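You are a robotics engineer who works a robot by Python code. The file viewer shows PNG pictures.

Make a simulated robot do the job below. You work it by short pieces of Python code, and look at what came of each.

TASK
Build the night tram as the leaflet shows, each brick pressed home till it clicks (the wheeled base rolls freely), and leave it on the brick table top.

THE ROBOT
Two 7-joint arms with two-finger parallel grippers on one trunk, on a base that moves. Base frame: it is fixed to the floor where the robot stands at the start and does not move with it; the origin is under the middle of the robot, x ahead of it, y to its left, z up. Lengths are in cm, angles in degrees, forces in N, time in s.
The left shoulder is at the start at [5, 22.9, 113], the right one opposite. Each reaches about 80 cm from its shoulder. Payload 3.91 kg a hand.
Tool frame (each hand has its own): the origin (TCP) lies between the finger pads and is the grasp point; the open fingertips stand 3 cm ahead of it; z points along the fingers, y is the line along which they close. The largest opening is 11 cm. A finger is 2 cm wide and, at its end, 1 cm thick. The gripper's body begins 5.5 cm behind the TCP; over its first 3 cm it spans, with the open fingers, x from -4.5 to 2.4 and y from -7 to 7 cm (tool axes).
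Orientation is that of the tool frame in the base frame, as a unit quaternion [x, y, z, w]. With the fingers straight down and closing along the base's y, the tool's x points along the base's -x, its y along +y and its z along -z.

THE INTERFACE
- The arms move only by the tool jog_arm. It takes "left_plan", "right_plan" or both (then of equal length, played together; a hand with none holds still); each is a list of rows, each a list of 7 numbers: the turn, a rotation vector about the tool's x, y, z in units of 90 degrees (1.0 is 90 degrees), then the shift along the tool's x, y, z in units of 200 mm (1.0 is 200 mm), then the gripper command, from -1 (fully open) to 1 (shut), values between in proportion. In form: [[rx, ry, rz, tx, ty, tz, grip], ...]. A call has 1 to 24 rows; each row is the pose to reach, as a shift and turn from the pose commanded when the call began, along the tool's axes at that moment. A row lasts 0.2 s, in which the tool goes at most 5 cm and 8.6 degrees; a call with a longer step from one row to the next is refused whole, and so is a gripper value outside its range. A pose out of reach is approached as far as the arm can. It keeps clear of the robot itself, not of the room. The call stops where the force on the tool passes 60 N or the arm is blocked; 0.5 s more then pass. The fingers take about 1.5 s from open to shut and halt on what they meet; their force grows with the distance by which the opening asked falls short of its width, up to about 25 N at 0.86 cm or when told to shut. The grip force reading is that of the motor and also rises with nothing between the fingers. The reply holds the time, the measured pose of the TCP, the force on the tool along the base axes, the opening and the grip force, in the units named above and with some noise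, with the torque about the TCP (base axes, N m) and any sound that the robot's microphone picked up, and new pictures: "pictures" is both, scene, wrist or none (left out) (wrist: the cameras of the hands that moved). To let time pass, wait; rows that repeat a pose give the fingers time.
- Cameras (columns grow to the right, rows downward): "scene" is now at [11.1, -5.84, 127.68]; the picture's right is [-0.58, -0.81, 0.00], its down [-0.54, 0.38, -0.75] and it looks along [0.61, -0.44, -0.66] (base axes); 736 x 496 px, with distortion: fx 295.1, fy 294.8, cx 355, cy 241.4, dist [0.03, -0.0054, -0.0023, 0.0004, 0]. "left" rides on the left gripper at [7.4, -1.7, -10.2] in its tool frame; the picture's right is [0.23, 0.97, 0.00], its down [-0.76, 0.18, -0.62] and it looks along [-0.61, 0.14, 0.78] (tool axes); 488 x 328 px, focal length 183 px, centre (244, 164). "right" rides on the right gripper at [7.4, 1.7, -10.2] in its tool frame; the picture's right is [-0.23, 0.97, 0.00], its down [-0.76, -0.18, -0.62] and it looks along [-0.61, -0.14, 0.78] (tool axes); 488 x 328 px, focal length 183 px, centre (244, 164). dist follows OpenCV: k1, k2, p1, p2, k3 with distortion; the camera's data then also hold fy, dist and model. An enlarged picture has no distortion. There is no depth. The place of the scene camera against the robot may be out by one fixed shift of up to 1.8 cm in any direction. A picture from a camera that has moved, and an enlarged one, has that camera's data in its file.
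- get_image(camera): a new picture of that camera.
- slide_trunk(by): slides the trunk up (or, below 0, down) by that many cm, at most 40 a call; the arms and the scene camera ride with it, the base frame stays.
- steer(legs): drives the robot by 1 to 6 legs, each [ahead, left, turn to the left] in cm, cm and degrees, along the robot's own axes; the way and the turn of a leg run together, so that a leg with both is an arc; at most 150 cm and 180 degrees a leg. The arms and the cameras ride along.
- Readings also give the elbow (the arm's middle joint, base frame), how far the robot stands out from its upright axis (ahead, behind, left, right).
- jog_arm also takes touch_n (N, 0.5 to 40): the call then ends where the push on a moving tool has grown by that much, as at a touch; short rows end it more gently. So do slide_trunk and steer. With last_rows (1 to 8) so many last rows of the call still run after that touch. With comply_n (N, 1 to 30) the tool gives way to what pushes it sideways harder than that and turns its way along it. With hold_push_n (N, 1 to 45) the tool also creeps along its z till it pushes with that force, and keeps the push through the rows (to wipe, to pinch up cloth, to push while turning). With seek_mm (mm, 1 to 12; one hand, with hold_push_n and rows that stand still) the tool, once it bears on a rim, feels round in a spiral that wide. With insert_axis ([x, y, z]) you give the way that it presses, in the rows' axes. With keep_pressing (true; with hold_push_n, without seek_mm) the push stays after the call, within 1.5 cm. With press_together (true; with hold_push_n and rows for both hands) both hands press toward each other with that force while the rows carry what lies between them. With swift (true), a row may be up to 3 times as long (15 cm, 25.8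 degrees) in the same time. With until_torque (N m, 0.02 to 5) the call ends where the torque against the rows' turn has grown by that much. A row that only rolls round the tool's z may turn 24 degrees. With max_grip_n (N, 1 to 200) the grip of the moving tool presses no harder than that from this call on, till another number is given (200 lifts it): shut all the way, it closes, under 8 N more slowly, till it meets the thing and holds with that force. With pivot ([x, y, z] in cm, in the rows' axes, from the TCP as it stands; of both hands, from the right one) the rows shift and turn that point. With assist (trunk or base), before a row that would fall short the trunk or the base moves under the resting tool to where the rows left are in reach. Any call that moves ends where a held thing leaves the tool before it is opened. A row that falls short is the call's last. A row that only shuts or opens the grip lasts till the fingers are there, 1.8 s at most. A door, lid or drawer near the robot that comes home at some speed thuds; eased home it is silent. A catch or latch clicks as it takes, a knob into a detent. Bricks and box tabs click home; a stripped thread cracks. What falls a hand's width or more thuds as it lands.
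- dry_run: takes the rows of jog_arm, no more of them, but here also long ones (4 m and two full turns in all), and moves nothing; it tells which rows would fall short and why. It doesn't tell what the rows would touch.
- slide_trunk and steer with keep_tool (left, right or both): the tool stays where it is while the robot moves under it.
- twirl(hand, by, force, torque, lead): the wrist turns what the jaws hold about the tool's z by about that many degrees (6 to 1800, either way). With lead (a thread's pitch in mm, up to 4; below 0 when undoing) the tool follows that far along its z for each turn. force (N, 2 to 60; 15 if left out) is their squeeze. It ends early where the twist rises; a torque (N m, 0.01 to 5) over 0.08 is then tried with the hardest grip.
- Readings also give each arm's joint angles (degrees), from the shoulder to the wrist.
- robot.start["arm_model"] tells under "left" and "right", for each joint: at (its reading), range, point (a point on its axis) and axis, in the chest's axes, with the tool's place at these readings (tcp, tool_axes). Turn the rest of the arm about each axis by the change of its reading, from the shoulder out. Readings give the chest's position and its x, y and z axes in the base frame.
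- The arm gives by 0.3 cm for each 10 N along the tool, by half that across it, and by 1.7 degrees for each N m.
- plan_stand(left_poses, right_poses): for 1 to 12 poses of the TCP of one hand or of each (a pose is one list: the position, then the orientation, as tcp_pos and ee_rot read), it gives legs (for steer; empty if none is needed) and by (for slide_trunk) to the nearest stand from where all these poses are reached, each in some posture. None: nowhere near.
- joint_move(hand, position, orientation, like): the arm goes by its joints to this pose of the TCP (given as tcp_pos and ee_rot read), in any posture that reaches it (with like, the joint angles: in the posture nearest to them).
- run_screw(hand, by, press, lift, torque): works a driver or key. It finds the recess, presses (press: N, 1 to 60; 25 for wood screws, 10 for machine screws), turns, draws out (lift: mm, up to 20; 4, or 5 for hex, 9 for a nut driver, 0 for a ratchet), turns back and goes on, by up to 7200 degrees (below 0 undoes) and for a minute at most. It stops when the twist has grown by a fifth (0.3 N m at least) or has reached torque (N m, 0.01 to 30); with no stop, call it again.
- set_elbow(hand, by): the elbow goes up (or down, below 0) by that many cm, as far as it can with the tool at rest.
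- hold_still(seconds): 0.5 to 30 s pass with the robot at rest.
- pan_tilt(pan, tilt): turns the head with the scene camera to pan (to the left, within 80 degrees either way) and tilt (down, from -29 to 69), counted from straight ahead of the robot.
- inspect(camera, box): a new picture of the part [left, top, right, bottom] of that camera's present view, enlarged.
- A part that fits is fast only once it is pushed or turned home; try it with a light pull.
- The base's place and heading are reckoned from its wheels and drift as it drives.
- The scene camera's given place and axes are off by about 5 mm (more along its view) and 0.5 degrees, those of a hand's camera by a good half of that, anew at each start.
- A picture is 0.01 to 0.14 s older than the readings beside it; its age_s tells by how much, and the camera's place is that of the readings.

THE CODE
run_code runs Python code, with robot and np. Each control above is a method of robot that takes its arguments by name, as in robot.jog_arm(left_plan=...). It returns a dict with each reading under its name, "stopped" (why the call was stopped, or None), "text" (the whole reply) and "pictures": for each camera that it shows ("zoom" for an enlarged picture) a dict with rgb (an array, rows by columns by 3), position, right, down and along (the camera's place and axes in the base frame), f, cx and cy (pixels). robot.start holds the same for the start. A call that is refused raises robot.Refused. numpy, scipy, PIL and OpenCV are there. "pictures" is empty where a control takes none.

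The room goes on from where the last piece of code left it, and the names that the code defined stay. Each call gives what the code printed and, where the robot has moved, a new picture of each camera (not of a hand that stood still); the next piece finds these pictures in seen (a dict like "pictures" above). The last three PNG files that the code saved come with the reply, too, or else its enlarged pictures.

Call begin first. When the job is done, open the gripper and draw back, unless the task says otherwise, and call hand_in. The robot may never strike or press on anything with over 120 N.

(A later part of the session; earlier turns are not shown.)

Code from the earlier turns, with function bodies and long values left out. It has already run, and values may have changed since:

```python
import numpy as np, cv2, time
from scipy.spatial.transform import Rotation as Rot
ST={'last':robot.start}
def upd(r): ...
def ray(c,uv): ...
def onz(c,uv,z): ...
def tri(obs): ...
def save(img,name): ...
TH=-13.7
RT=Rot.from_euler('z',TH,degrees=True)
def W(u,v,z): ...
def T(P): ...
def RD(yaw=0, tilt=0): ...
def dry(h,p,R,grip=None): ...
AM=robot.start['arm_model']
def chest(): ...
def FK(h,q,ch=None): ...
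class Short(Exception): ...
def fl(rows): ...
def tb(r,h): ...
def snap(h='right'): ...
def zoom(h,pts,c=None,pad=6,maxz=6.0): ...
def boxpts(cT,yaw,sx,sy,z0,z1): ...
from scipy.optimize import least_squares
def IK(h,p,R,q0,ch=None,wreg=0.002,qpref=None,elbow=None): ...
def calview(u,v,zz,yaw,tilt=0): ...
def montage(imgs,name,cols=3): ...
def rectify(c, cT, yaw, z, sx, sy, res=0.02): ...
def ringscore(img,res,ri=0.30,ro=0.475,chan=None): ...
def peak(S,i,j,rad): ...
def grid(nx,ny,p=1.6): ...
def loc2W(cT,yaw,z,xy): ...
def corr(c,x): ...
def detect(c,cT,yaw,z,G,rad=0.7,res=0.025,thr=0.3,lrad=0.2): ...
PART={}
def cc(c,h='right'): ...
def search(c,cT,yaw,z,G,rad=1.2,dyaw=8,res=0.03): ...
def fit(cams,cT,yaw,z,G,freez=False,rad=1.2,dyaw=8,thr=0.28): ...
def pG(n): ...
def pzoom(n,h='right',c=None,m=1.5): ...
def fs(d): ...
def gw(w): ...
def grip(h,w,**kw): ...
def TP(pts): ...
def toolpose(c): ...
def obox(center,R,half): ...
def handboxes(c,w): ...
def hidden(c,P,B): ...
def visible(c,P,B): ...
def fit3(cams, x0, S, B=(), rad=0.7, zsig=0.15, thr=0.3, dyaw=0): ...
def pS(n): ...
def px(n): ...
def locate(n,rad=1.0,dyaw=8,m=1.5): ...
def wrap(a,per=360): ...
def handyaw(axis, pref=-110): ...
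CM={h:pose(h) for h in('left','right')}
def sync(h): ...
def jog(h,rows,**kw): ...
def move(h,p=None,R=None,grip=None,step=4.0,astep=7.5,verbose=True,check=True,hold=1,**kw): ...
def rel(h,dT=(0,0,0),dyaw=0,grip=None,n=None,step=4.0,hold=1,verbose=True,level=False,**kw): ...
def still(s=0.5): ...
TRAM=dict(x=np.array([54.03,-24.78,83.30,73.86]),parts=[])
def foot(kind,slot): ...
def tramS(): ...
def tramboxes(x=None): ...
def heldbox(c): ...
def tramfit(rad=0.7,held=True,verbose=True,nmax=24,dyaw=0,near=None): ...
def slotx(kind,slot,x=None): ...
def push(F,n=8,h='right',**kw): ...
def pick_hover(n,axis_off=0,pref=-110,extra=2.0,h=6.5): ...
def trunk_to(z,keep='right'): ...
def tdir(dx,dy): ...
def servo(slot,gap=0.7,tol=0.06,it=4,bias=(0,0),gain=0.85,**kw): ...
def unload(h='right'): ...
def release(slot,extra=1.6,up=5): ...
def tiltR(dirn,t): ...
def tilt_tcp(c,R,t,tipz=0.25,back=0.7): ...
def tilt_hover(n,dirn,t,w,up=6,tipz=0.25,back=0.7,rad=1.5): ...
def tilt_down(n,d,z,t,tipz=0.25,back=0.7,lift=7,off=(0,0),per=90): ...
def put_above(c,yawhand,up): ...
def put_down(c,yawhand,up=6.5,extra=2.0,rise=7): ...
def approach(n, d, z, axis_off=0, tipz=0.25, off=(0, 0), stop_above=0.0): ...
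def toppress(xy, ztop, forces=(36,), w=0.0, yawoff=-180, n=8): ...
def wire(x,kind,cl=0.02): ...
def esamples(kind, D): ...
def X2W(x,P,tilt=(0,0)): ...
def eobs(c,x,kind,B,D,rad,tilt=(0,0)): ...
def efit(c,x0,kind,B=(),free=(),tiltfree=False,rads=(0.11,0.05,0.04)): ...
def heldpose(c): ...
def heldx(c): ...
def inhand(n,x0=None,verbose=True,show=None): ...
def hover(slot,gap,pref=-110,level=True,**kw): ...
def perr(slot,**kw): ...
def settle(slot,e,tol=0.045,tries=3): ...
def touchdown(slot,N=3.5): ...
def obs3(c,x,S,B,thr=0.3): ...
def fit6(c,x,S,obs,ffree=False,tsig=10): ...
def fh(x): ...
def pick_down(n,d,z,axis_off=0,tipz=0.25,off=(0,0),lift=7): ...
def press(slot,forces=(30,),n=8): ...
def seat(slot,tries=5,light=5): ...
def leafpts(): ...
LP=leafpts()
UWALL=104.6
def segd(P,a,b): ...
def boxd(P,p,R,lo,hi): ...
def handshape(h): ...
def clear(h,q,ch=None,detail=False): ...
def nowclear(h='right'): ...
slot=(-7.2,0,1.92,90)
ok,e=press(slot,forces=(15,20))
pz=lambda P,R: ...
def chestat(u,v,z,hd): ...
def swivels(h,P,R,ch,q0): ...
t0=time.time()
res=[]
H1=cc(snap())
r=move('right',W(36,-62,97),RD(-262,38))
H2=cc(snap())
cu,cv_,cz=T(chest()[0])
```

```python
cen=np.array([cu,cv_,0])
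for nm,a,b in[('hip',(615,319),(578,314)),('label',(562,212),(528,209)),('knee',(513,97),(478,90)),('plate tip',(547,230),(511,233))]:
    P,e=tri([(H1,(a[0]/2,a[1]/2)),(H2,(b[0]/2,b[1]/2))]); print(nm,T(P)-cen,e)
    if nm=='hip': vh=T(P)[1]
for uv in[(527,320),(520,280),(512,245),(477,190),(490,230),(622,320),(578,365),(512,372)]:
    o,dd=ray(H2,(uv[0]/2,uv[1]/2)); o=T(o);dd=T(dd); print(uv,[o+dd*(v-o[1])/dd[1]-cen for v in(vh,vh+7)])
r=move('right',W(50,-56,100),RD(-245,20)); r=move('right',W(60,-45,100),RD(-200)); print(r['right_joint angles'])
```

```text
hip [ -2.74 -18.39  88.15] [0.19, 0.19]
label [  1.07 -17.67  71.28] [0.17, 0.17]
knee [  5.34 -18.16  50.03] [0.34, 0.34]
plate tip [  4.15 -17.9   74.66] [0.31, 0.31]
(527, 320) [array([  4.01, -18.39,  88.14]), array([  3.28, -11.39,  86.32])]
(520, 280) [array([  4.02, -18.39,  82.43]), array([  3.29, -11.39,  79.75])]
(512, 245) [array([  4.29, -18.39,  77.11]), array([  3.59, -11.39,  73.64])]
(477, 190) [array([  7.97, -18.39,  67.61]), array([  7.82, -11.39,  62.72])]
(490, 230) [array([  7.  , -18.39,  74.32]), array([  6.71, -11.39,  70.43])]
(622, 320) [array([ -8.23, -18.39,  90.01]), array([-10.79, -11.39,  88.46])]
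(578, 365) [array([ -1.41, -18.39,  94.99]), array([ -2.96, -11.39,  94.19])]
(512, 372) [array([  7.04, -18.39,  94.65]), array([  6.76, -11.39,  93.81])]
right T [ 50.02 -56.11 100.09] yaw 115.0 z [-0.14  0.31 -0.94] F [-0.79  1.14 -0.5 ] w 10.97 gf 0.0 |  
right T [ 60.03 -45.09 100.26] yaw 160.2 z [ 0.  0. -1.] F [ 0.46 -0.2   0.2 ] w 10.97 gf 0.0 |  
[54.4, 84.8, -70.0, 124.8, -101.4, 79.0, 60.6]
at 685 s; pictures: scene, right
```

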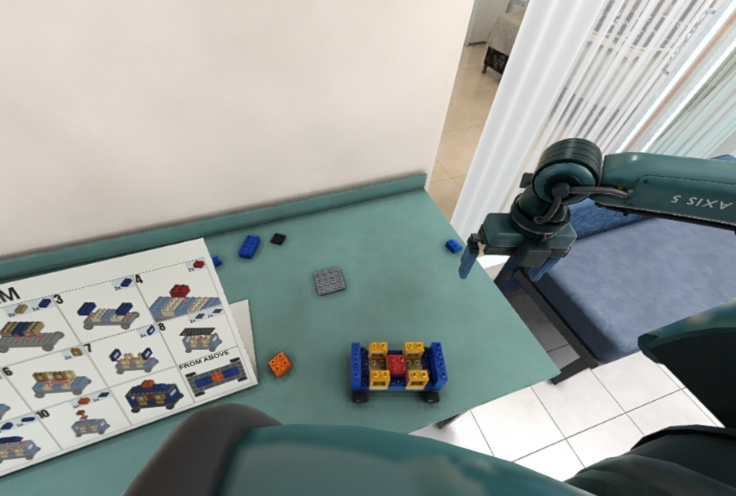

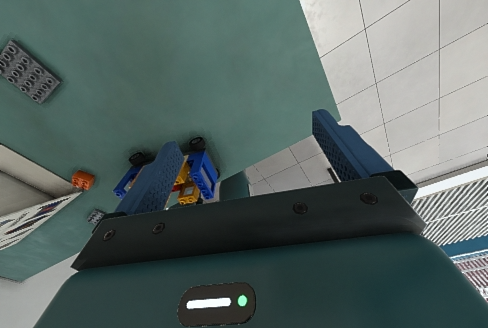

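```python
t0=time.time(); res=[]
def ucfor(hd,cl=4.0):
    a=np.radians(abs(hd)); return 44.3-cl-max(4.5*np.cos(a)+18.5*np.sin(a),6.7*np.cos(a)+13*np.sin(a))
for hd in(45,65):
    u=ucfor(hd); a=np.radians(hd)
    for vs in(-12,-2,8,20,30):
        for zc in(127.5,):
            for dirn,t in[(60.4,0),(60.4,12),(60.4,25),(75,25),(75,40),(-29.6,12)]:
                vc=vs-(5*np.sin(a)-22.9*np.cos(a))
                ch=chestat(u,vc,zc,hd); R=tiltR(dirn,t); P=tilt_tcp(PART['g34b']['c'],R,t)
                sh=ch[0]+ch[1]@[5,-22.9,0]; D=np.linalg.norm(P-19*R.apply([0,0,1])-sh)
                if D>60.6: continue
                o=swivels('right',P,R,ch,[90,50,-70,50,-110,70,0])
                if o: res.append((round(float(max(x[0] for x in o)),1),round(u,1),hd,vs,zc,dirn,t,round(float(D),1),[(int(x[1][2]),round(float(x[0]),1)) for x in o]))
    for vs in(-24,-16,-8):
        for zc in(112,):
            for dirn,t in[(60.4,35),(75,35),(75,45),(85,45)]:
                vc=vs-(5*np.sin(a)-22.9*np.cos(a))
                ch=chestat(u,vc,zc,hd); R=tiltR(dirn,t); P=tilt_tcp(PART['g34b']['c'],R,t)
                sh=ch[0]+ch[1]@[5,-22.9,0]; D=np.linalg.norm(P-19*R.apply([0,0,1])-sh)
                if D>60.6: continue
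                o=swivels('right',P,R,ch,[90,50,-70,50,-110,70,0])
                if o: res.append((round(float(max(x[0] for x in o)),1),round(u,1),hd,vs,zc,dirn,t,round(float(D),1),[(int(x[1][2]),round(float(x[0]),1)) for x in o]))
for x in sorted(res,reverse=True)[:28]: print(x)
print(time.time()-t0)
```

```text
(4.0, np.float64(21.6), 65, 8, 127.5, 60.4, 25, 53.3, [(-30, 0.5), (-50, 1.7), (-70, 2.3), (-90, 2.8), (-110, 3.3), (-130, 3.7), (-145, 4.0)])
(3.8, np.float64(24.0), 45, -8, 112, 75, 45, 51.5, [(-30, 3.8), (-50, 3.8), (-70, 3.8), (-90, 3.8), (-110, 3.8), (-130, 3.0), (-145, 2.3)])
(3.8, np.float64(24.0), 45, -16, 112, 75, 45, 54.3, [(-30, 3.8), (-50, 3.8), (-70, 3.8), (-90, 3.8), (-110, 3.8), (-130, 3.5), (-145, 2.5)])
(3.8, np.float64(24.0), 45, -16, 112, 75, 35, 55.5, [(-30, 3.3), (-50, 3.8), (-70, 3.8), (-90, 3.4), (-110, 2.7), (-130, 1.9), (-145, 1.2)])
(3.8, np.float64(24.0), 45, -24, 112, 75, 45, 58.0, [(-30, 3.8), (-50, 3.8), (-70, 3.8), (-90, 3.8), (-110, 3.8), (-130, 3.1), (-145, 2.0)])
(3.8, np.float64(21.6), 65, -2, 127.5, 60.4, 25, 55.1, [(-30, -2.3), (-50, -0.5), (-70, 0.9), (-90, 1.9), (-110, 2.7), (-130, 3.4), (-145, 3.8)])
(3.8, np.float64(21.6), 65, -8, 112, 75, 45, 50.8, [(-30, 3.8), (-50, 3.8), (-70, 3.8), (-90, 3.8), (-110, 3.8), (-130, 3.6), (-145, 3.3)])
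(3.8, np.float64(21.6), 65, -8, 112, 75, 35, 51.7, [(-30, 3.8), (-50, 3.5), (-70, 3.2), (-90, 2.9), (-110, 2.7), (-130, 2.5), (-145, 2.2)])
(3.8, np.float64(21.6), 65, -16, 112, 75, 45, 53.6, [(-30, 3.8), (-50, 3.8), (-70, 3.8), (-90, 3.8), (-110, 3.8), (-130, 3.8), (-145, 3.3)])
(3.8, np.float64(21.6), 65, -16, 112, 75, 35, 54.8, [(-30, 3.8), (-50, 3.8), (-70, 3.8), (-90, 3.6), (-110, 3.1), (-130, 2.5), (-145, 2.0)])
(3.8, np.float64(21.6), 65, -24, 112, 75, 45, 57.4, [(-30, 3.8), (-50, 3.8), (-70, 3.8), (-90, 3.8), (-110, 3.8), (-130, 3.6), (-145, 2.6)])
(3.7, np.float64(21.6), 65, 20, 127.5, 60.4, 25, 53.5, [(-30, 3.0), (-50, 3.2), (-70, 3.3), (-90, 3.4), (-110, 3.5), (-130, 3.6), (-145, 3.7)])
(3.6, np.float64(24.0), 45, -8, 112, 75, 35, 52.4, [(-30, 3.3), (-50, 3.6), (-70, 3.4), (-90, 2.9), (-110, 2.3), (-130, 1.8), (-145, 1.6)])
(3.5, np.float64(24.0), 45, 8, 127.5, 60.4, 25, 53.9, [(-30, -4.9), (-50, -2.6), (-70, -0.8), (-90, 0.6), (-110, 1.8), (-130, 2.8), (-145, 3.5)])
(3.5, np.float64(21.6), 65, 30, 127.5, 60.4, 25, 55.7, [(-30, 3.1), (-50, 3.2), (-70, 3.3), (-90, 3.3), (-110, 3.4), (-130, 3.5), (-145, 3.5)])
(3.4, np.float64(24.0), 45, 20, 127.5, 75, 25, 56.1, [(-30, -2.6), (-50, -0.9), (-70, 0.3), (-90, 1.3), (-110, 2.1), (-130, 3.0), (-145, 3.4)])
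(3.4, np.float64(24.0), 45, 8, 127.5, 75, 25, 55.7, [(-30, -4.5), (-50, -2.3), (-70, -0.5), (-90, 1.0), (-110, 2.3), (-130, 3.4), (-145, 3.4)])
(3.4, np.float64(24.0), 45, -2, 127.5, 75, 25, 57.3, [(-30, -5.0), (-50, -3.2), (-70, -1.3), (-90, 0.4), (-110, 1.9), (-130, 3.0), (-145, 3.4)])
(3.4, np.float64(21.6), 65, 30, 127.5, 75, 25, 57.7, [(-30, 2.7), (-50, 3.1), (-70, 3.3), (-90, 3.4), (-110, 3.4), (-130, 3.4), (-145, 3.4)])
(3.4, np.float64(21.6), 65, 20, 127.5, 75, 25, 55.5, [(-30, 3.0), (-50, 3.4), (-70, 3.4), (-90, 3.4), (-110, 3.4), (-130, 3.4), (-145, 3.4)])
(3.4, np.float64(21.6), 65, 8, 127.5, 75, 25, 55.0, [(-30, 0.6), (-50, 1.9), (-70, 2.7), (-90, 3.3), (-110, 3.4), (-130, 3.4), (-145, 3.4)])
(3.4, np.float64(21.6), 65, -2, 127.5, 75, 25, 56.7, [(-30, -1.9), (-50, -0.2), (-70, 1.1), (-90, 2.3), (-110, 3.2), (-130, 3.4), (-145, 3.4)])
(3.4, np.float64(21.6), 65, -16, 112, 60.4, 35, 53.0, [(-30, 3.4), (-50, 3.4), (-70, 3.0), (-90, 2.5), (-110, 1.9), (-130, 1.4), (-145, 0.9)])
(3.3, np.float64(24.0), 45, -2, 127.5, 60.4, 25, 55.7, [(-30, -4.8), (-50, -3.7), (-70, -1.7), (-90, 0.0), (-110, 1.5), (-130, 2.7), (-145, 3.3)])
(3.3, np.float64(24.0), 45, -8, 112, 85, 45, 53.8, [(-30, 3.3), (-50, 3.3), (-70, 3.3), (-90, 3.3), (-110, 3.3), (-130, 3.3), (-145, 2.7)])
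(3.3, np.float64(24.0), 45, -16, 112, 85, 45, 56.3, [(-30, 3.3), (-50, 3.3), (-70, 3.3), (-90, 3.3), (-110, 3.3), (-130, 3.3), (-145, 2.8)])
(3.3, np.float64(24.0), 45, -24, 112, 85, 45, 59.9, [(-30, 3.3), (-50, 3.3), (-70, 3.3), (-90, 3.3), (-110, 3.3), (-130, 3.1), (-145, 2.3)])
(3.3, np.float64(21.6), 65, -8, 112, 85, 45, 53.1, [(-30, 3.3), (-50, 3.3), (-70, 3.3), (-90, 3.3), (-110, 3.3), (-130, 3.3), (-145, 3.3)])
30.590996503829956
at 685 s; pictures: none, as the robot has not moved
```

```python
r=move('right',W(50,-57,104),RD(-170),grip=gw(8))
r=upd(robot.steer(legs=[[-3.3,6,0]])); print(T(chest()[0]),r['robot x, y, heading'],r['stopped'])
r=upd(robot.steer(legs=[[0,0,25]])); print(T(chest()[0]),r['robot x, y, heading'],r['stopped'])
sync('right'); sync('left'); tb(r,'right'); tb(r,'left')
r=upd(robot.pan_tilt(pan=70,tilt=35)); save(r['pictures']['scene']['rgb'],'a.png')
r=upd(robot.pan_tilt(pan=-25,tilt=48))
```

```text
right T [ 50.04 -56.94 103.82] yaw -170.2 z [ 0. -0. -1.] F [-0.07  0.29 -1.  ] w 7.98 gf 0.0 |  
[ 23.82  -3.31 127.46] [22.56, -9.0, -13.2] None
[ 23.83  -3.34 127.46] [22.34, -8.96, 1.7] stopped in leg 1: the robot was blocked (the scanner: something stands in the base's way); the commanded pose is now the measured one
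right T [ 58.67 -43.37 103.95] yaw -154.7 z [ 0.  0. -1.] F [-0.41 -0.41 -0.6 ] w 7.98 gf 0.1 | stopped in leg 1: the robot was blocked (the scanner: something stands in the base's way); the commanded pose is now the measured one stops so far: 1 stopped in leg 1: the robot was blocked (the scanner: something stands in the base's way); the commanded pose is now the measured one
left T [ 34.98  40.19 119.5 ] yaw 75.8 z [ 0.  0. -1.] F [ 0.22 -0.46 -0.5 ] w 11.0 gf 0.1 | stopped in leg 1: the robot was blocked (the scanner: something stands in the base's way); the commanded pose is now the measured one stops so far: 1 stopped in leg 1: the robot was blocked (the scanner: something stands in the base's way); the commanded pose is now the measured one
at 697 s; pictures: scene, right, left, a.png
```

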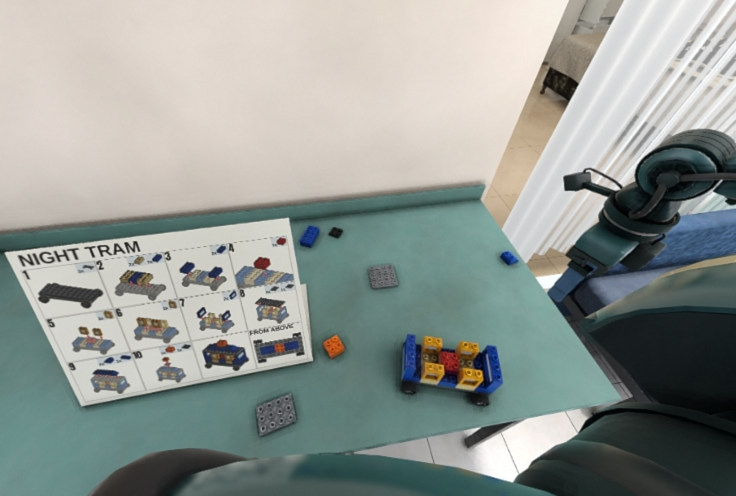

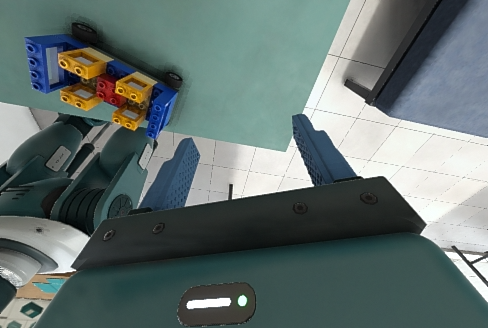

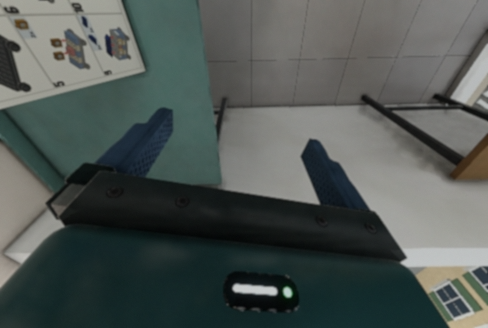

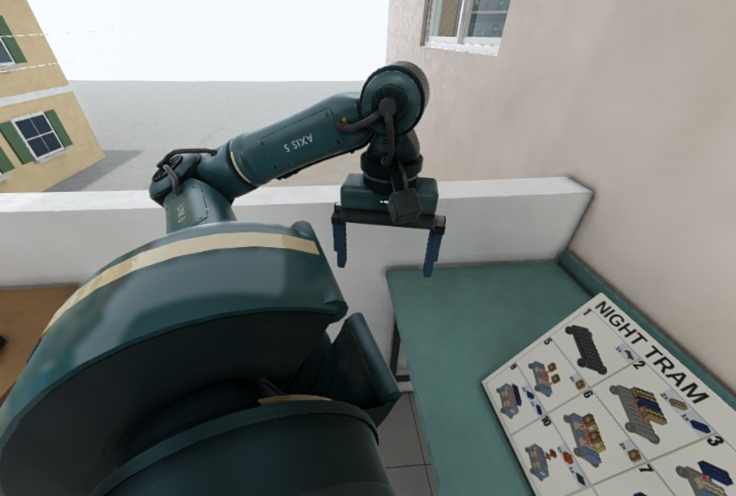

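```python
print(ST['last']['stands out'],ST['last']['left_joint angles'])
move('left',W(35,42,116),RD(170))
r=move('left',W(35,42,108),RD(255)); still()
z=robot.inspect(camera='left',box=[100,0,400,200])
print(r['left_joint angles'])
```

```text
[32.9, 29.5, 59.7, 57.3] [110.6, 104.4, -80.0, 136.9, -70.7, 113.8, -83.5]
left T [ 35.09  42.02 116.01] yaw 170.4 z [-0.    0.01 -1.  ] F [-0.32  0.03 -0.2 ] w 11.0 gf 0.0 |  stops so far: 1
left T [ 34.86  42.04 108.03] yaw -104.7 z [-0. -0. -1.] F [ 0.54  0.34 -0.1 ] w 11.0 gf 0.0 |  stops so far: 1
[84.0, 111.9, -85.5, 138.5, -89.2, 87.6, 86.3]
at 703 s; pictures: scene, left, 1367_zoom.png
```

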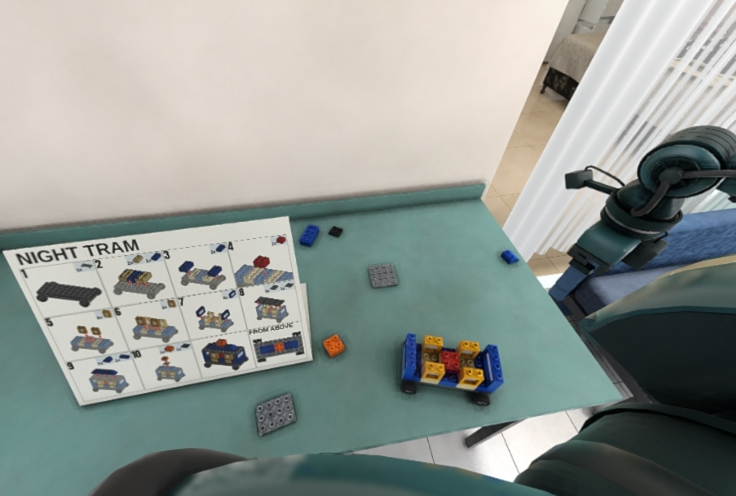

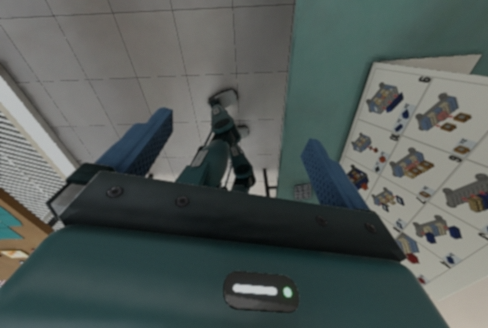

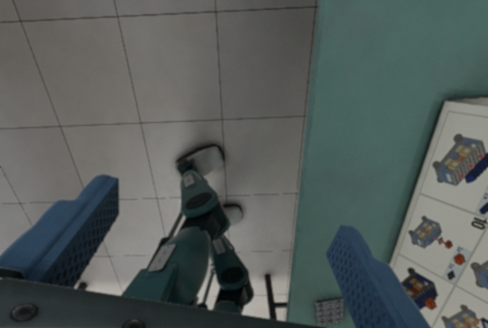

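```python
zl=z['pictures']['zoom']; c0,A0=chest()
for uv in[(177,163),(220,146),(225,165),(185,180),(242,207),(243,219)]:
    P=onz(zl,uv,1.5); print('foot',A0.T@(P-[c0[0],c0[1],0]))
print('desk legs',[T(onz(H2,(u/2,v/2),0)) for u,v in[(653,177),(760,162)]], 'table legs',[T(onz(H2,(u/2,v/2),0)) for u,v in[(446,208)]])
print('desk edge',[T(onz(H2,(u/2,v/2),74)) for u,v in[(755,305),(860,252),(974,192)]])
t0=time.time(); res=[]
for u in(17,20,22.5):
  for hd in(90,):
    a=np.radians(hd)
    for vs in(-22,-14,-6):
        for zc in(110,118):
            for dirn,t in[(60.4,40),(68,45),(75,45),(60.4,50)]:
                vc=vs-(5*np.sin(a)-22.9*np.cos(a))
                ch=chestat(u,vc,zc,hd); R=tiltR(dirn,t); P=tilt_tcp(PART['g34b']['c'],R,t)
                sh=ch[0]+ch[1]@[5,-22.9,0]; D=np.linalg.norm(P-19*R.apply([0,0,1])-sh)
                if D>60.6: continue
                o=swivels('right',P,R,ch,[70,80,-70,50,-110,70,0])
                if o:
                    b=max(o,key=lambda x:x[0]); res.append((u,round(float(b[0]),1),vs,zc,dirn,t,round(float(D),1),[(int(x[1][2]),round(float(x[0]),1)) for x in o],b[1].round().tolist()))
for u in(17,20,22.5):
    for x in sorted([x for x in res if x[0]==u],reverse=True)[:6]: print(x)
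print(time.time()-t0)
```

```text
foot [-8.67 15.32  1.5 ]
foot [ 9.61 16.4   1.5 ]
foot [9.13 8.94 1.5 ]
foot [-8.42  7.96  1.5 ]
foot [ 10.37 -10.64   1.5 ]
foot [  9.13 -16.45   1.5 ]
desk legs [array([-50.57,  79.28,   0.  ]), array([-102.1 ,   80.08,    0.  ])] table legs [array([48.66, 79.35,  0.  ])]
desk edge [array([-57.35,  52.27,  74.  ]), array([-53.35,   8.92,  74.  ]), array([-49.9 , -15.52,  74.  ])]
(17, 3.0, -22, 110, 60.4, 50, 56.7, [(-30, 3.0), (-50, 2.8), (-70, 2.5), (-90, 2.2), (-110, 1.8), (-130, 1.3), (-145, 0.8)], [22.0, 76.0, -30.0, 51.0, -93.0, 26.0, -4.0])
(17, 2.9, -22, 110, 68, 45, 58.5, [(-30, 2.9), (-50, 2.7), (-70, 2.3), (-90, 2.0), (-110, 1.6), (-130, 0.9), (-145, 0.3)], [31.0, 72.0, -30.0, 41.0, -83.0, 38.0, -27.0])
(17, 2.8, -6, 110, 75, 45, 54.0, [(-50, -2.0), (-70, -1.4), (-90, -0.4), (-110, 0.7), (-130, 2.8)], [123.0, 111.0, -130.0, 63.0, -65.0, 40.0, -46.0])
(17, 2.8, -22, 110, 75, 45, 59.7, [(-30, 2.8), (-50, 2.7), (-70, 2.4), (-90, 2.0), (-110, 1.6), (-130, 1.0), (-145, 0.3)], [38.0, 69.0, -30.0, 32.0, -76.0, 44.0, -45.0])
(17, 2.5, -14, 110, 60.4, 50, 53.2, [(-30, -1.1), (-50, 0.6), (-70, 1.0), (-90, 1.3), (-110, 1.6), (-130, 2.0), (-145, 2.5)], [123.0, 99.0, -145.0, 67.0, -82.0, 17.0, -4.0])
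(17, 2.1, -14, 110, 75, 45, 56.4, [(-30, 1.7), (-50, 1.8), (-70, 1.9), (-90, 1.9), (-110, 2.0), (-130, 2.0), (-145, 2.1)], [113.0, 91.0, -145.0, 53.0, -28.0, 30.0, -57.0])
(20, 3.8, -14, 110, 75, 45, 53.7, [(-50, 2.7), (-70, 3.2), (-90, 3.5), (-110, 3.8), (-130, 3.8), (-145, 3.8)], [80.0, 95.0, -110.0, 65.0, -40.0, 24.0, -46.0])
(20, 3.8, -14, 110, 68, 45, 52.4, [(-50, 1.9), (-70, 2.5), (-90, 2.9), (-110, 3.3), (-130, 3.8), (-145, 3.8)], [107.0, 98.0, -130.0, 70.0, -71.0, 23.0, -17.0])
(20, 3.8, -22, 110, 75, 45, 57.2, [(-30, 3.8), (-50, 3.8), (-70, 3.8), (-90, 3.8), (-110, 3.8), (-130, 3.4), (-145, 2.8)], [79.0, 80.0, -110.0, 49.0, -37.0, 27.0, -45.0])
(20, 3.8, -22, 110, 68, 45, 56.0, [(-30, 3.8), (-50, 3.8), (-70, 3.8), (-90, 3.8), (-110, 3.5), (-130, 3.0), (-145, 2.5)], [49.0, 82.0, -70.0, 55.0, -70.0, 26.0, -16.0])
(20, 3.2, -22, 110, 60.4, 40, 55.9, [(-30, 3.2), (-50, 2.8), (-70, 2.5), (-90, 2.2), (-110, 1.8), (-130, 1.3), (-145, 0.7)], [27.0, 75.0, -30.0, 55.0, -102.0, 41.0, 4.0])
(20, 3.0, -14, 110, 60.4, 50, 50.5, [(-50, 1.1), (-70, 2.0), (-90, 2.5), (-110, 3.0), (-130, 3.0), (-145, 3.0)], [136.0, 109.0, -145.0, 76.0, -109.0, 27.0, 10.0])
(22.5, 4.5, -14, 110, 60.4, 40, 49.8, [(-50, 1.8), (-70, 2.4), (-90, 2.8), (-110, 3.1), (-130, 3.7), (-145, 4.5)], [140.0, 107.0, -145.0, 78.0, -110.0, 42.0, 12.0])
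(22.5, 4.3, -22, 110, 60.4, 40, 53.9, [(-30, 4.3), (-50, 3.9), (-70, 3.7), (-90, 3.4), (-110, 3.1), (-130, 2.7), (-145, 2.4)], [21.0, 79.0, -30.0, 64.0, -105.0, 39.0, 14.0])
(22.5, 3.8, -6, 110, 75, 45, 48.9, [(-70, 1.7), (-90, 2.7), (-110, 3.8)], [78.0, 110.0, -110.0, 81.0, -43.0, 20.0, -48.0])
(22.5, 3.8, -14, 110, 75, 45, 51.5, [(-50, 3.5), (-70, 3.8), (-90, 3.8), (-110, 3.8), (-130, 3.8)], [81.0, 98.0, -110.0, 73.0, -53.0, 21.0, -34.0])
(22.5, 3.8, -14, 110, 68, 45, 50.2, [(-50, 2.7), (-70, 3.5), (-90, 3.8), (-110, 3.8), (-130, 3.8)], [57.0, 98.0, -90.0, 77.0, -69.0, 15.0, -9.0])
(22.5, 3.8, -22, 118, 75, 45, 57.6, [(-30, 3.8), (-50, 3.8), (-70, 3.8), (-90, 3.5), (-110, 3.0), (-130, 2.4), (-145, 1.8)], [40.0, 74.0, -70.0, 47.0, -42.0, 21.0, -47.0])
27.917447566986084
at 703 s; pictures: none, as the robot has not moved
```

```python
def RB(a,l,z):
    c,A=chest(); P=c+A@[a,l,0]; P[2]=z; return P
def hdT(): A=chest()[1]; e=T(A[:,0]); return np.degrees(np.arctan2(e[1],e[0]))
def drive(legs):
    r=upd(robot.steer(legs=fl(legs))); sync('right'); sync('left')
    print('chest',T(chest()[0]),'hd %.1f'%hdT(),r['stopped'],'R',T(r['right_tcp_pos']),'L',T(r['left_tcp_pos'])); return r
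def goto(u,v):
    c,A=chest(); d=A.T@(W(u,v,c[2])-c); return drive([[d[0],d[1],0]])
move('left',RB(22,38,119),RD(hdT()+150)); move('left',RB(22,38,120),RD(hdT()+60))
move('right',RB(14,-48,104),RD(hdT()-200)); print(ST['last']['right_joint angles'])
r=goto(13.5,-25)
assert not r['stopped']
r=drive([[0,0,90-hdT()]])
r=upd(robot.pan_tilt(pan=-65,tilt=40))
```

```text
left T [ 34.7   39.13 119.  ] yaw 165.6 z [ 0. -0. -1.] F [-0.07 -0.12 -0.2 ] w 11.0 gf 0.0 |  stops so far: 1
left T [ 34.9   39.36 119.95] yaw 75.5 z [ 0. -0. -1.] F [-0.09  0.39  0.6 ] w 11.0 gf 0.1 |  stops so far: 1
right T [ 50.25 -45.79 104.02] yaw 175.5 z [-0.  0. -1.] F [ 0.88  0.63 -0.7 ] w 7.98 gf 0.0 |  stops so far: 1
[56.2, 134.8, -85.6, 135.4, -87.2, 59.5, 20.8]
chest [ 13.82 -24.79 126.77] hd 15.7 None R [ 40.13 -67.13 104.08] L [ 24.77  17.88 119.98]
chest [ 13.82 -24.81 126.77] hd 89.4 None R [ 61.93 -11.47 104.  ] L [-24.01  -2.42 119.96]
at 718 s; pictures: scene, right, left
```

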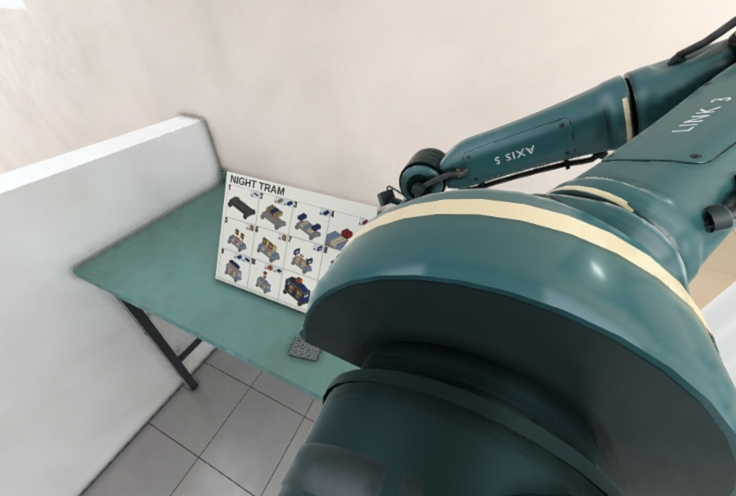

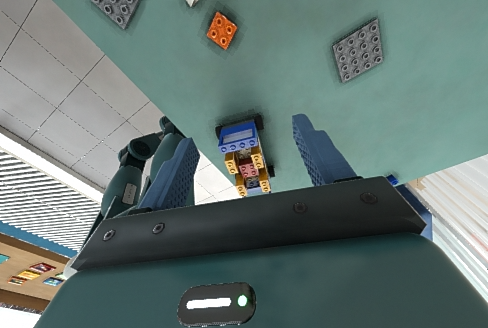

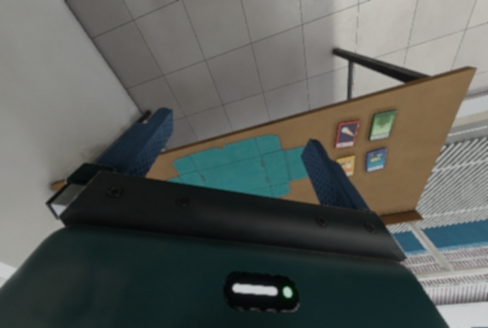

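```python
PART['g44'].update(c=np.array([78.03,-18.02]),yaw=0.)
old={}
def drift(names,rad=2.2):
    A=[];B=[]
    for n in names:
        d,z=locate(n,rad=rad,dyaw=6)
        if d and d['n']>=0.7*len(pS(n)): A.append(PART[n]['c'].copy()); B.append(d['c']); print('   moved by',d['c']-PART[n]['c'],'yaw %.1f'%(d['yaw']-PART[n]['yaw']))
    return np.array(A),np.array(B)
A,B=drift(['g44','orange'])
x_old=TRAM['x'].copy(); d,z=tramfit(held=False,rad=0.75,nmax=30); print(d['x']-x_old)
print(nowclear(),ST['last']['right_joint angles'],T(ST['last']['right_elbow']))
```

```text
g44 c [ 78.98 -18.95] yaw -2.0 z 81.20 n 16 rms 0.002 sc 0.67 of 16
   moved by [ 0.95 -0.93] yaw -2.0
orange c [62.89 -4.6 ] yaw 22.6 z 82.39 n 4 rms 0.002 sc 0.59 of 4
   moved by [ 0.45 -0.56] yaw -0.7
tram [54.15, -24.95, 83.36, 71.79] n 16/18 rms 0.004 med 0.004 sc 0.55
[ 0.07 -0.47  0.08 -0.76]
{'upper': 41.2, 'fore': 19.7, 'wrist': 16.0, 'hand': 10.0, 'wall': 35.3, 'table': 29.5} [56.2, 134.7, -85.5, 135.4, -87.2, 59.5, 20.8] [ 60.19 -37.42 137.81]
at 718 s; pictures: 1380_zoom.png, 1382_zoom.png, 1384_zoom.png
```

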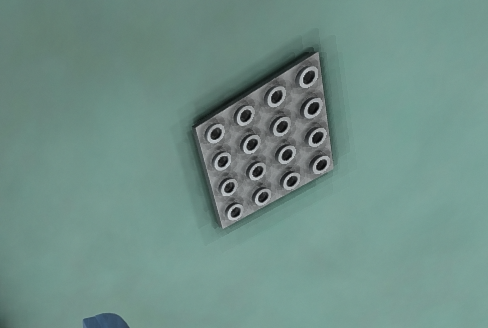

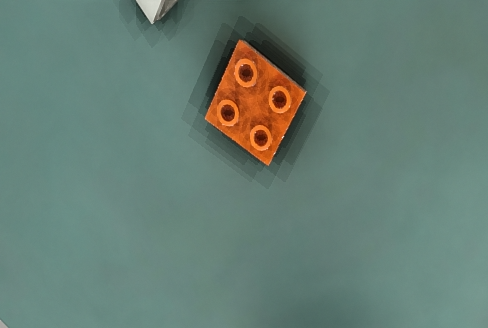

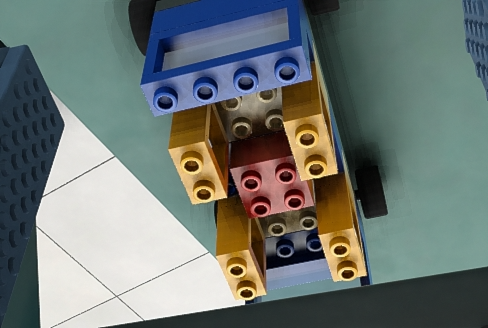

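```python
def remap(xo,xn):
    global LP,UWALL
    a=np.radians(xn[3]-xo[3]); M=np.array([[np.cos(a),-np.sin(a)],[np.sin(a),np.cos(a)]])
    g=lambda p:(p-xo[:2])@M.T+xn[:2]
    for n,p in PART.items():
        if not p.get('done'): p['c']=g(p['c']); p['yaw']+=xn[3]-xo[3]
    L=RT.inv().apply(LP); L[:,:2]=g(L[:,:2]); LP=RT.apply(L)
    UWALL=g(np.array([UWALL,10.]))[0]; print('remap',xn-xo,'wall',UWALL)
remap(x_old,TRAM['x']); PART['g44'].update(c=np.array([78.98,-18.95]),yaw=-2.0)
move('right',W(66,-20,103),RD(-111))
r=drive([[0,-6.5,0]])
print(ST['last']['right_joint angles'],T(ST['last']['right_elbow']))
A,B=drift(['g44'],rad=1.2)
```

```text
remap [ 0.07 -0.47  0.08 -0.76] wall 105.12040614366052
right T [ 65.73 -19.88 102.68] yaw -111.0 z [-0. -0. -1.] F [-0.8  -0.09  0.2 ] w 7.98 gf 0.1 |  stops so far: 1
chest [ 20.27 -24.86 126.59] hd 89.4 None R [ 72.04 -19.99 102.82] L [-17.65  -2.48 120.05]
[54.0, 146.7, -97.8, 130.2, -82.6, 49.9, -0.9] [ 61.87 -40.75 140.8 ]
g44 c [ 78.88 -18.83] yaw -2.0 z 81.17 n 16 rms 0.001 sc 0.65 of 16
   moved by [-0.1   0.12] yaw 0.0
at 721 s; pictures: scene, right, left, 1389_zoom.png
```

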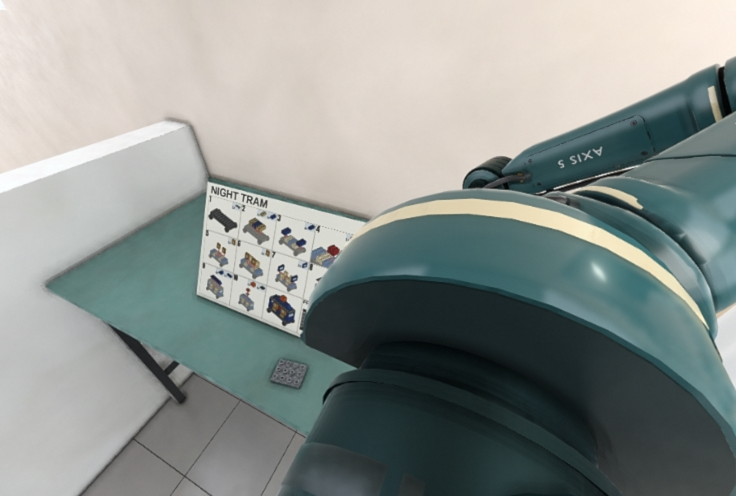

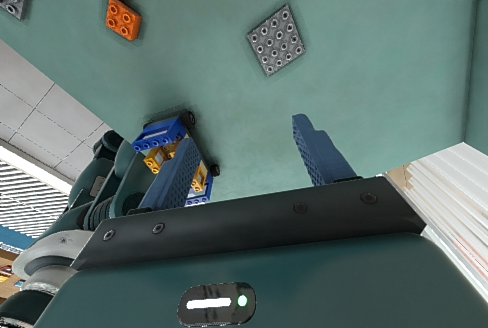

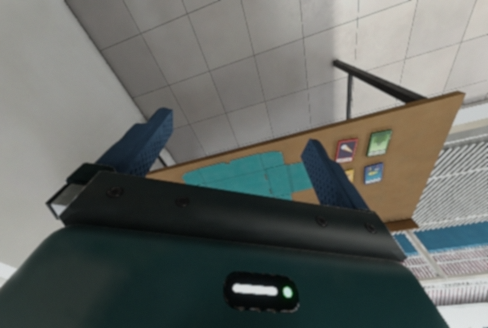

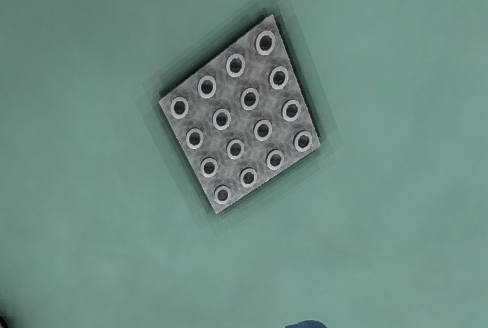

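```python
x=TRAM['x']; TPts=loc2W(x[:2],x[3],x[2],np.array([[a,b,6.2] for a in np.linspace(-8,8,9) for b in(-3.2,0,3.2)]))
def tramclear(h='right',q=None,ch=None):
    p,R,pts=FK(h,ST['last'][h+'_joint angles'] if q is None else q,ch)
    return round(float(min(segd(TPts,pts[1],pts[3]).min()-8,segd(TPts,pts[3],pts[5]).min()-6.6,min(boxd(TPts,p,R,lo,hi).min() for lo,hi in handshape(h)))),1)
def rep(): r=ST['last']; print('   q',r['right_joint angles'],'elbow',T(r['right_elbow']),nowclear(),'tram',tramclear())
move('right',W(86,-16,96),tiltR(33,15)); rep()
trunk_to(114); rep(); still()
z=pzoom('black',m=3); p=PART['black']
d=fit3([z],px('black'),pS('black'),handboxes(z,8),rad=1.8,dyaw=44,zsig=0.1); print(fs(d))
```

```text
right T [ 86.   -15.92  95.58] yaw -146.8 z [ 0.21  0.14 -0.97] F [ 0.17  0.14 -0.6 ] w 7.98 gf 0.0 |  stops so far: 1
   q [61.5, 128.2, -108.7, 104.0, -90.6, 33.3, 33.4] elbow [ 68.63 -36.4  134.04] {'upper': 35.6, 'fore': 15.9, 'wrist': 14.0, 'hand': 12.2, 'wall': 10.5, 'table': 19.8} tram 21.1
trunk 114.12 None
   q [58.2, 140.7, -88.4, 109.0, -78.3, 50.9, 24.2] elbow [ 64.06 -39.56 126.43] {'upper': 31.8, 'fore': 15.8, 'wrist': 13.9, 'hand': 12.0, 'wall': 10.7, 'table': 19.7} tram 18.1
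c [96.26 -9.26] yaw 55.6 z 81.03 n 3 rms 0.001 sc 0.64
at 726 s; pictures: scene, right, left, 1396_zoom.png
```

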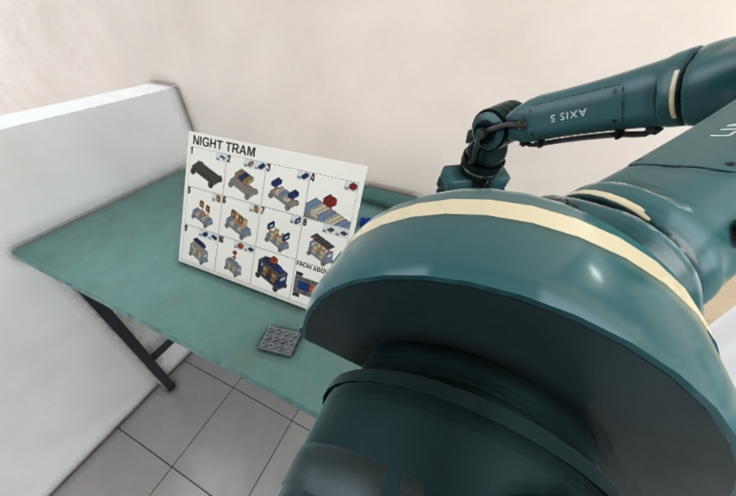

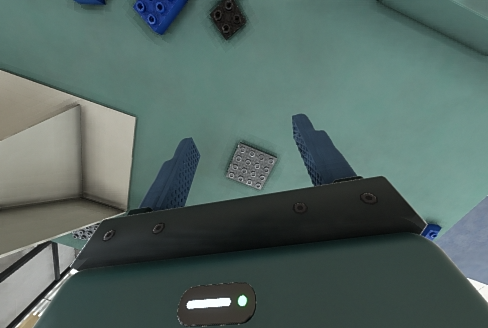

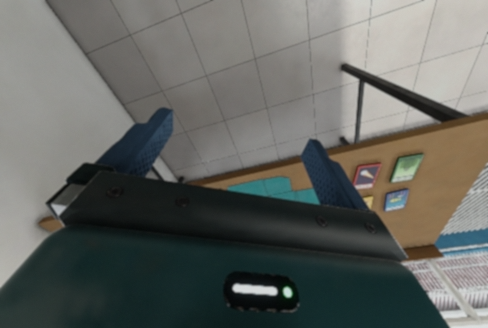

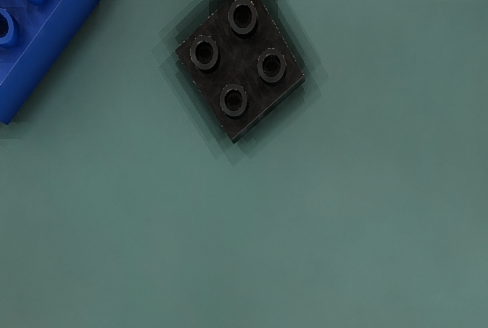

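```python
PART['black'].update(c=d['c'],yaw=d['yaw'])
for n in['blueA','slope2','g34b']: print(n,PART[n]['c'],PART[n]['yaw'])
def test(n,dirn,t,c=None,q0=None):
    R=tiltR(dirn,t); P=tilt_tcp(PART[n]['c'] if c is None else c,R,t)
    for up in(0,6):
        q,e=IK('right',P+[0,0,up],R,q0 or ST['last']['right_joint angles']); print(n,dirn,t,up,q.round(),round(e,2),clear('right',q,None,True),tramclear(q=q))
test('blueA',-28,22); test('black',-34.4,22); test('slope2',17.3,15); test('slope2',17.3,25); test('slope2',107.3,20); test('g34b',68,45); test('g34b',72,42)
```

```text
blueA [95.32 -1.77] -27.869428753387258
slope2 [92.74  7.21] -72.63278379405193
g34b [95.34 19.75] -30.35128366472007
blueA -28 22 0 [  57.   95.  -87.   71. -101.   65.  102.] 0.0 {'upper': 16.2, 'fore': 4.2, 'wrist': 7.7, 'hand': 11.8, 'wall': 4.8, 'table': 6.8} 16.7
blueA -28 22 6 [  58.   99.  -79.   75. -103.   74.   99.] 0.0 {'upper': 18.7, 'fore': 4.8, 'wrist': 6.6, 'hand': 9.4, 'wall': 4.8, 'table': 12.8} 17.1
black -34.4 22 0 [ 52. 103. -91.  75. -96.  59. 104.] 0.0 {'upper': 20.5, 'fore': 8.5, 'wrist': 9.9, 'hand': 15.3, 'wall': 4.1, 'table': 6.8} 17.3
black -34.4 22 6 [ 51. 109. -82.  79. -96.  67. 101.] 0.0 {'upper': 23.0, 'fore': 8.7, 'wrist': 8.9, 'hand': 12.7, 'wall': 4.1, 'table': 12.8} 17.7
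slope2 17.3 15 0 [ 61.  90. -86.  68. -93.  57.  54.] 0.0 {'upper': 13.8, 'fore': 2.1, 'wrist': 6.8, 'hand': 7.3, 'wall': 4.6, 'table': 7.6} 16.1
slope2 17.3 15 6 [ 64.  94. -79.  72. -96.  67.  53.] 0.0 {'upper': 15.9, 'fore': 3.1, 'wrist': 6.0, 'hand': 8.0, 'wall': 4.6, 'table': 13.6} 16.7
slope2 17.3 25 0 [  59.   94.  -87.   79. -108.   51.   70.] 0.0 {'upper': 15.6, 'fore': 0.9, 'wrist': 4.4, 'hand': 4.8, 'wall': 6.8, 'table': 6.5} 16.6
slope2 17.3 25 6 [  61.   98.  -80.   83. -107.   60.   66.] 0.0 {'upper': 18.0, 'fore': 1.0, 'wrist': 2.5, 'hand': 6.4, 'wall': 6.8, 'table': 12.5} 17.0
slope2 107.3 20 0 [ 56.  89. -88.  49. -48.  58. -72.] 0.0 {'upper': 13.1, 'fore': 7.2, 'wrist': 13.9, 'hand': 8.5, 'wall': 3.3, 'table': 7.0} 15.8
slope2 107.3 20 6 [ 66.  94. -85.  55. -59.  66. -65.] 0.0 {'upper': 15.7, 'fore': 8.5, 'wrist': 13.0, 'hand': 9.9, 'wall': 3.3, 'table': 13.0} 16.6
g34b 68 45 0 [ 45.  82. -75.  54. -53.  19. -30.] 0.01 {'upper': 10.1, 'fore': 2.9, 'wrist': 9.8, 'hand': 8.2, 'wall': 4.7, 'table': 3.8} 14.2
g34b 68 45 6 [ 60.  88. -84.  61. -66.  25. -17.] 0.0 {'upper': 12.7, 'fore': 2.9, 'wrist': 8.7, 'hand': 9.7, 'wall': 4.7, 'table': 9.8} 15.8
g34b 72 42 0 [ 46.  80. -73.  49. -50.  27. -37.] 0.01 {'upper': 9.2, 'fore': 2.7, 'wrist': 10.9, 'hand': 8.8, 'wall': 4.2, 'table': 4.2} 13.9
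g34b 72 42 6 [ 60.  86. -81.  56. -61.  32. -27.] 0.0 {'upper': 11.8, 'fore': 3.2, 'wrist': 9.7, 'hand': 10.2, 'wall': 4.2, 'table': 10.2} 15.6
at 726 s; pictures: none, as the robot has not moved
```

```python
def IKe(h,P,R,q0,ez,ch=None):
    rg=np.array(AM[h]['range']); q0=np.array(q0,float)
    def f(q):
        pp,RR,pts=FK(h,q,ch); return np.r_[pp-P,20*(Rot.from_matrix(RR)*R.inv()).as_rotvec(),0.1*(pts[3][2]-ez),0.0005*(q-q0)]
    s=least_squares(f,np.clip(q0,rg[:,0]+1,rg[:,1]-1),bounds=(rg[:,0],rg[:,1])); return s.x,float(np.linalg.norm(s.fun[:6]))
for n,dirn,t in[('g34b',68,45),('slope2',107.3,20),('slope2',17.3,15),('blueA',-28,22)]:
    R=tiltR(dirn,t); P=tilt_tcp(PART[n]['c'],R,t)+[0,0,2]; q=ST['last']['right_joint angles']
    for ez in(120,114,108,102):
        q,e=IKe('right',P,R,q,ez); print(n,dirn,ez,q.round(),round(e,2),'el',T(FK('right',q)[2][3]).round(),clear('right',q,None,True),tramclear(q=q))
```

```text
g34b 68 120 [ 105.   81. -147.   57.  -27.   16.  -43.] 0.02 el [ 74. -14. 114.] {'upper': 10.2, 'fore': 1.9, 'wrist': 10.2, 'hand': 8.7, 'wall': 4.7, 'table': 5.8} 16.5
g34b 68 114 [ 105.   81. -147.   57.  -27.   16.  -43.] 0.0 el [ 74. -14. 114.] {'upper': 10.2, 'fore': 1.9, 'wrist': 10.2, 'hand': 8.7, 'wall': 4.7, 'table': 5.8} 16.5
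g34b 68 108 [  9.  80. -24.  57. -77.  27. -18.] 0.0 el [ 73. -18. 108.] {'upper': 11.7, 'fore': 3.5, 'wrist': 10.2, 'hand': 8.7, 'wall': 4.7, 'table': 5.8} 12.8
g34b 68 102 [   2.   66.    8.   57. -102.   41.  -18.] 0.0 el [ 72. -18. 102.] {'upper': 11.8, 'fore': 4.1, 'wrist': 10.2, 'hand': 8.7, 'wall': 4.7, 'table': 5.8} 8.1
slope2 107.3 120 [-53. 114. -29.  51.  18.  53. -98.] 0.0 el [ 72. -10. 120.] {'upper': 10.9, 'fore': 5.0, 'wrist': 13.5, 'hand': 9.0, 'wall': 3.3, 'table': 9.0} 17.9
slope2 107.3 114 [ -5.  92. -26.  51. -48.  59. -70.] 0.0 el [ 74. -19. 114.] {'upper': 14.0, 'fore': 7.5, 'wrist': 13.5, 'hand': 9.0, 'wall': 3.3, 'table': 9.0} 16.5
slope2 107.3 108 [ 123.   92. -147.   52.  -56.   62.  -68.] 0.09 el [ 74. -20. 113.] {'upper': 14.4, 'fore': 7.7, 'wrist': 13.4, 'hand': 8.9, 'wall': 3.4, 'table': 9.0} 15.8
slope2 107.3 102 [ 125.   93. -147.   53.  -58.   62.  -67.] 0.22 el [ 74. -20. 112.] {'upper': 14.6, 'fore': 7.8, 'wrist': 13.2, 'hand': 8.9, 'wall': 3.5, 'table': 9.0} 15.6
slope2 17.3 120 [-27. 105. -18.  70. -70.  45.  52.] 0.0 el [ 73. -15. 120.] {'upper': 14.4, 'fore': 2.0, 'wrist': 6.2, 'hand': 7.8, 'wall': 4.6, 'table': 9.6} 17.9
slope2 17.3 114 [ 40.  92. -63.  70. -93.  60.  54.] 0.0 el [ 74. -19. 114.] {'upper': 14.6, 'fore': 2.2, 'wrist': 6.2, 'hand': 7.8, 'wall': 4.6, 'table': 9.6} 16.6
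slope2 17.3 108 [ 131.   94. -147.   70.  -99.   64.   54.] 0.08 el [ 74. -20. 112.] {'upper': 14.8, 'fore': 2.3, 'wrist': 6.1, 'hand': 7.8, 'wall': 4.6, 'table': 9.6} 15.5
slope2 17.3 102 [ 131.   95. -147.   71. -100.   64.   54.] 0.21 el [ 74. -20. 112.] {'upper': 15.0, 'fore': 2.3, 'wrist': 6.1, 'hand': 7.7, 'wall': 4.7, 'table': 9.5} 15.3
blueA -28 120 [ -8. 104. -37.  73. -85.  55. 102.] 0.0 el [ 74. -18. 120.] {'upper': 16.4, 'fore': 3.7, 'wrist': 7.1, 'hand': 11.3, 'wall': 4.8, 'table': 8.8} 17.8
blueA -28 114 [  78.   97. -102.   73. -105.   70.  100.] 0.0 el [ 74. -22. 114.] {'upper': 17.2, 'fore': 4.3, 'wrist': 7.1, 'hand': 11.3, 'wall': 4.8, 'table': 8.8} 16.5
blueA -28 108 [ 139.  105. -144.   73. -121.   82.   95.] 0.0 el [ 73. -24. 108.] {'upper': 17.6, 'fore': 4.5, 'wrist': 7.1, 'hand': 11.3, 'wall': 4.8, 'table': 8.8} 13.0
blueA -28 102 [ 160.  115. -146.   73. -138.   92.   86.] 0.0 el [ 72. -23. 102.] {'upper': 16.8, 'fore': 4.5, 'wrist': 7.1, 'hand': 11.3, 'wall': 4.8, 'table': 8.8} 8.5
at 726 s; pictures: none, as the robot has not moved
```

```python
from scipy.spatial.transform import Slerp
def gomove(P,R,grip=None,seg=4.0,aseg=25,minc=2.0,h='right'):
    p0,R0=CM[h]; t=dry(h,P,R)
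    if 'every row is in reach' not in t: raise Short(t)
    n=int(max(1,np.ceil(np.linalg.norm(P-p0)/seg),np.ceil(np.degrees((R0.inv()*R).magnitude())/aseg))); sl=Slerp([0,1],Rot.concatenate([R0,R])); worst=99
    for i in range(1,n+1):
        Pi=p0+(P-p0)*i/n; Ri=sl(i/n); q,e=IK(h,Pi,Ri,ST['last'][h+'_joint angles'])
        if clear(h,q)<minc: raise Exception('clearance %s at step %d'%(clear(h,q,None,True),i))
        r=move(h,Pi,Ri,grip=grip,step=2.0,verbose=False,check=False,hold=0)
        worst=min(worst,clear(h,r[h+'_joint angles']))
        if r['stopped'] or worst<minc-0.5 or np.linalg.norm(r[h+'_contact_force'])>6: tb(r,h); rep(); raise Exception('stop')
    tb(r,h); rep(); print('   least clearance %.1f'%worst); return r
def tilt_hover(n,dirn,t,w,up=6,tipz=0.25,back=0.7,rad=1.5,c=None):
    p=PART[n]; R=tiltR(dirn,t); P=tilt_tcp(p['c'] if c is None else c,R,t,tipz,back)
    gomove(P+[0,0,up],R,grip=gw(w)); still()
    return locate(n,rad=rad,dyaw=10)
trunk_to(112)
gomove(W(90,-12,92),tiltR(-28,22),grip=gw(5.0))
d,z=tilt_hover('blueA',-28,22,5.0,up=4.5)
```

```text
trunk 111.95 None
right T [ 89.87 -11.92  91.94] yaw 151.8 z [ 0.33 -0.18 -0.93] F [-0.9  0.3  0.7] w 5.03 gf 0.1 |  stops so far: 1
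   q [38.5, 125.1, -75.7, 100.2, -90.2, 59.5, 102.5] elbow [ 69.76 -30.37 125.09] {'upper': 27.7, 'fore': 6.8, 'wrist': 6.6, 'hand': 8.8, 'wall': 9.3, 'table': 15.3} tram 16.0
   least clearance 6.6
right T [94.67 -1.36 87.88] yaw 151.9 z [ 0.33 -0.17 -0.93] F [ 0.17  0.56 -0.2 ] w 5.03 gf 0.1 |  stops so far: 1
   q [33.3, 101.7, -59.9, 75.7, -96.5, 69.6, 99.8] elbow [ 74.18 -22.1  116.36] {'upper': 18.1, 'fore': 4.6, 'wrist': 6.7, 'hand': 10.2, 'wall': 4.7, 'table': 11.3} tram 15.4
   least clearance 4.6
blueA c [95.32 -1.7 ] yaw -27.9 z 82.43 n 8 rms 0.004 sc 0.67 of 8
at 733 s; pictures: scene, right, left, 1410_zoom.png
```

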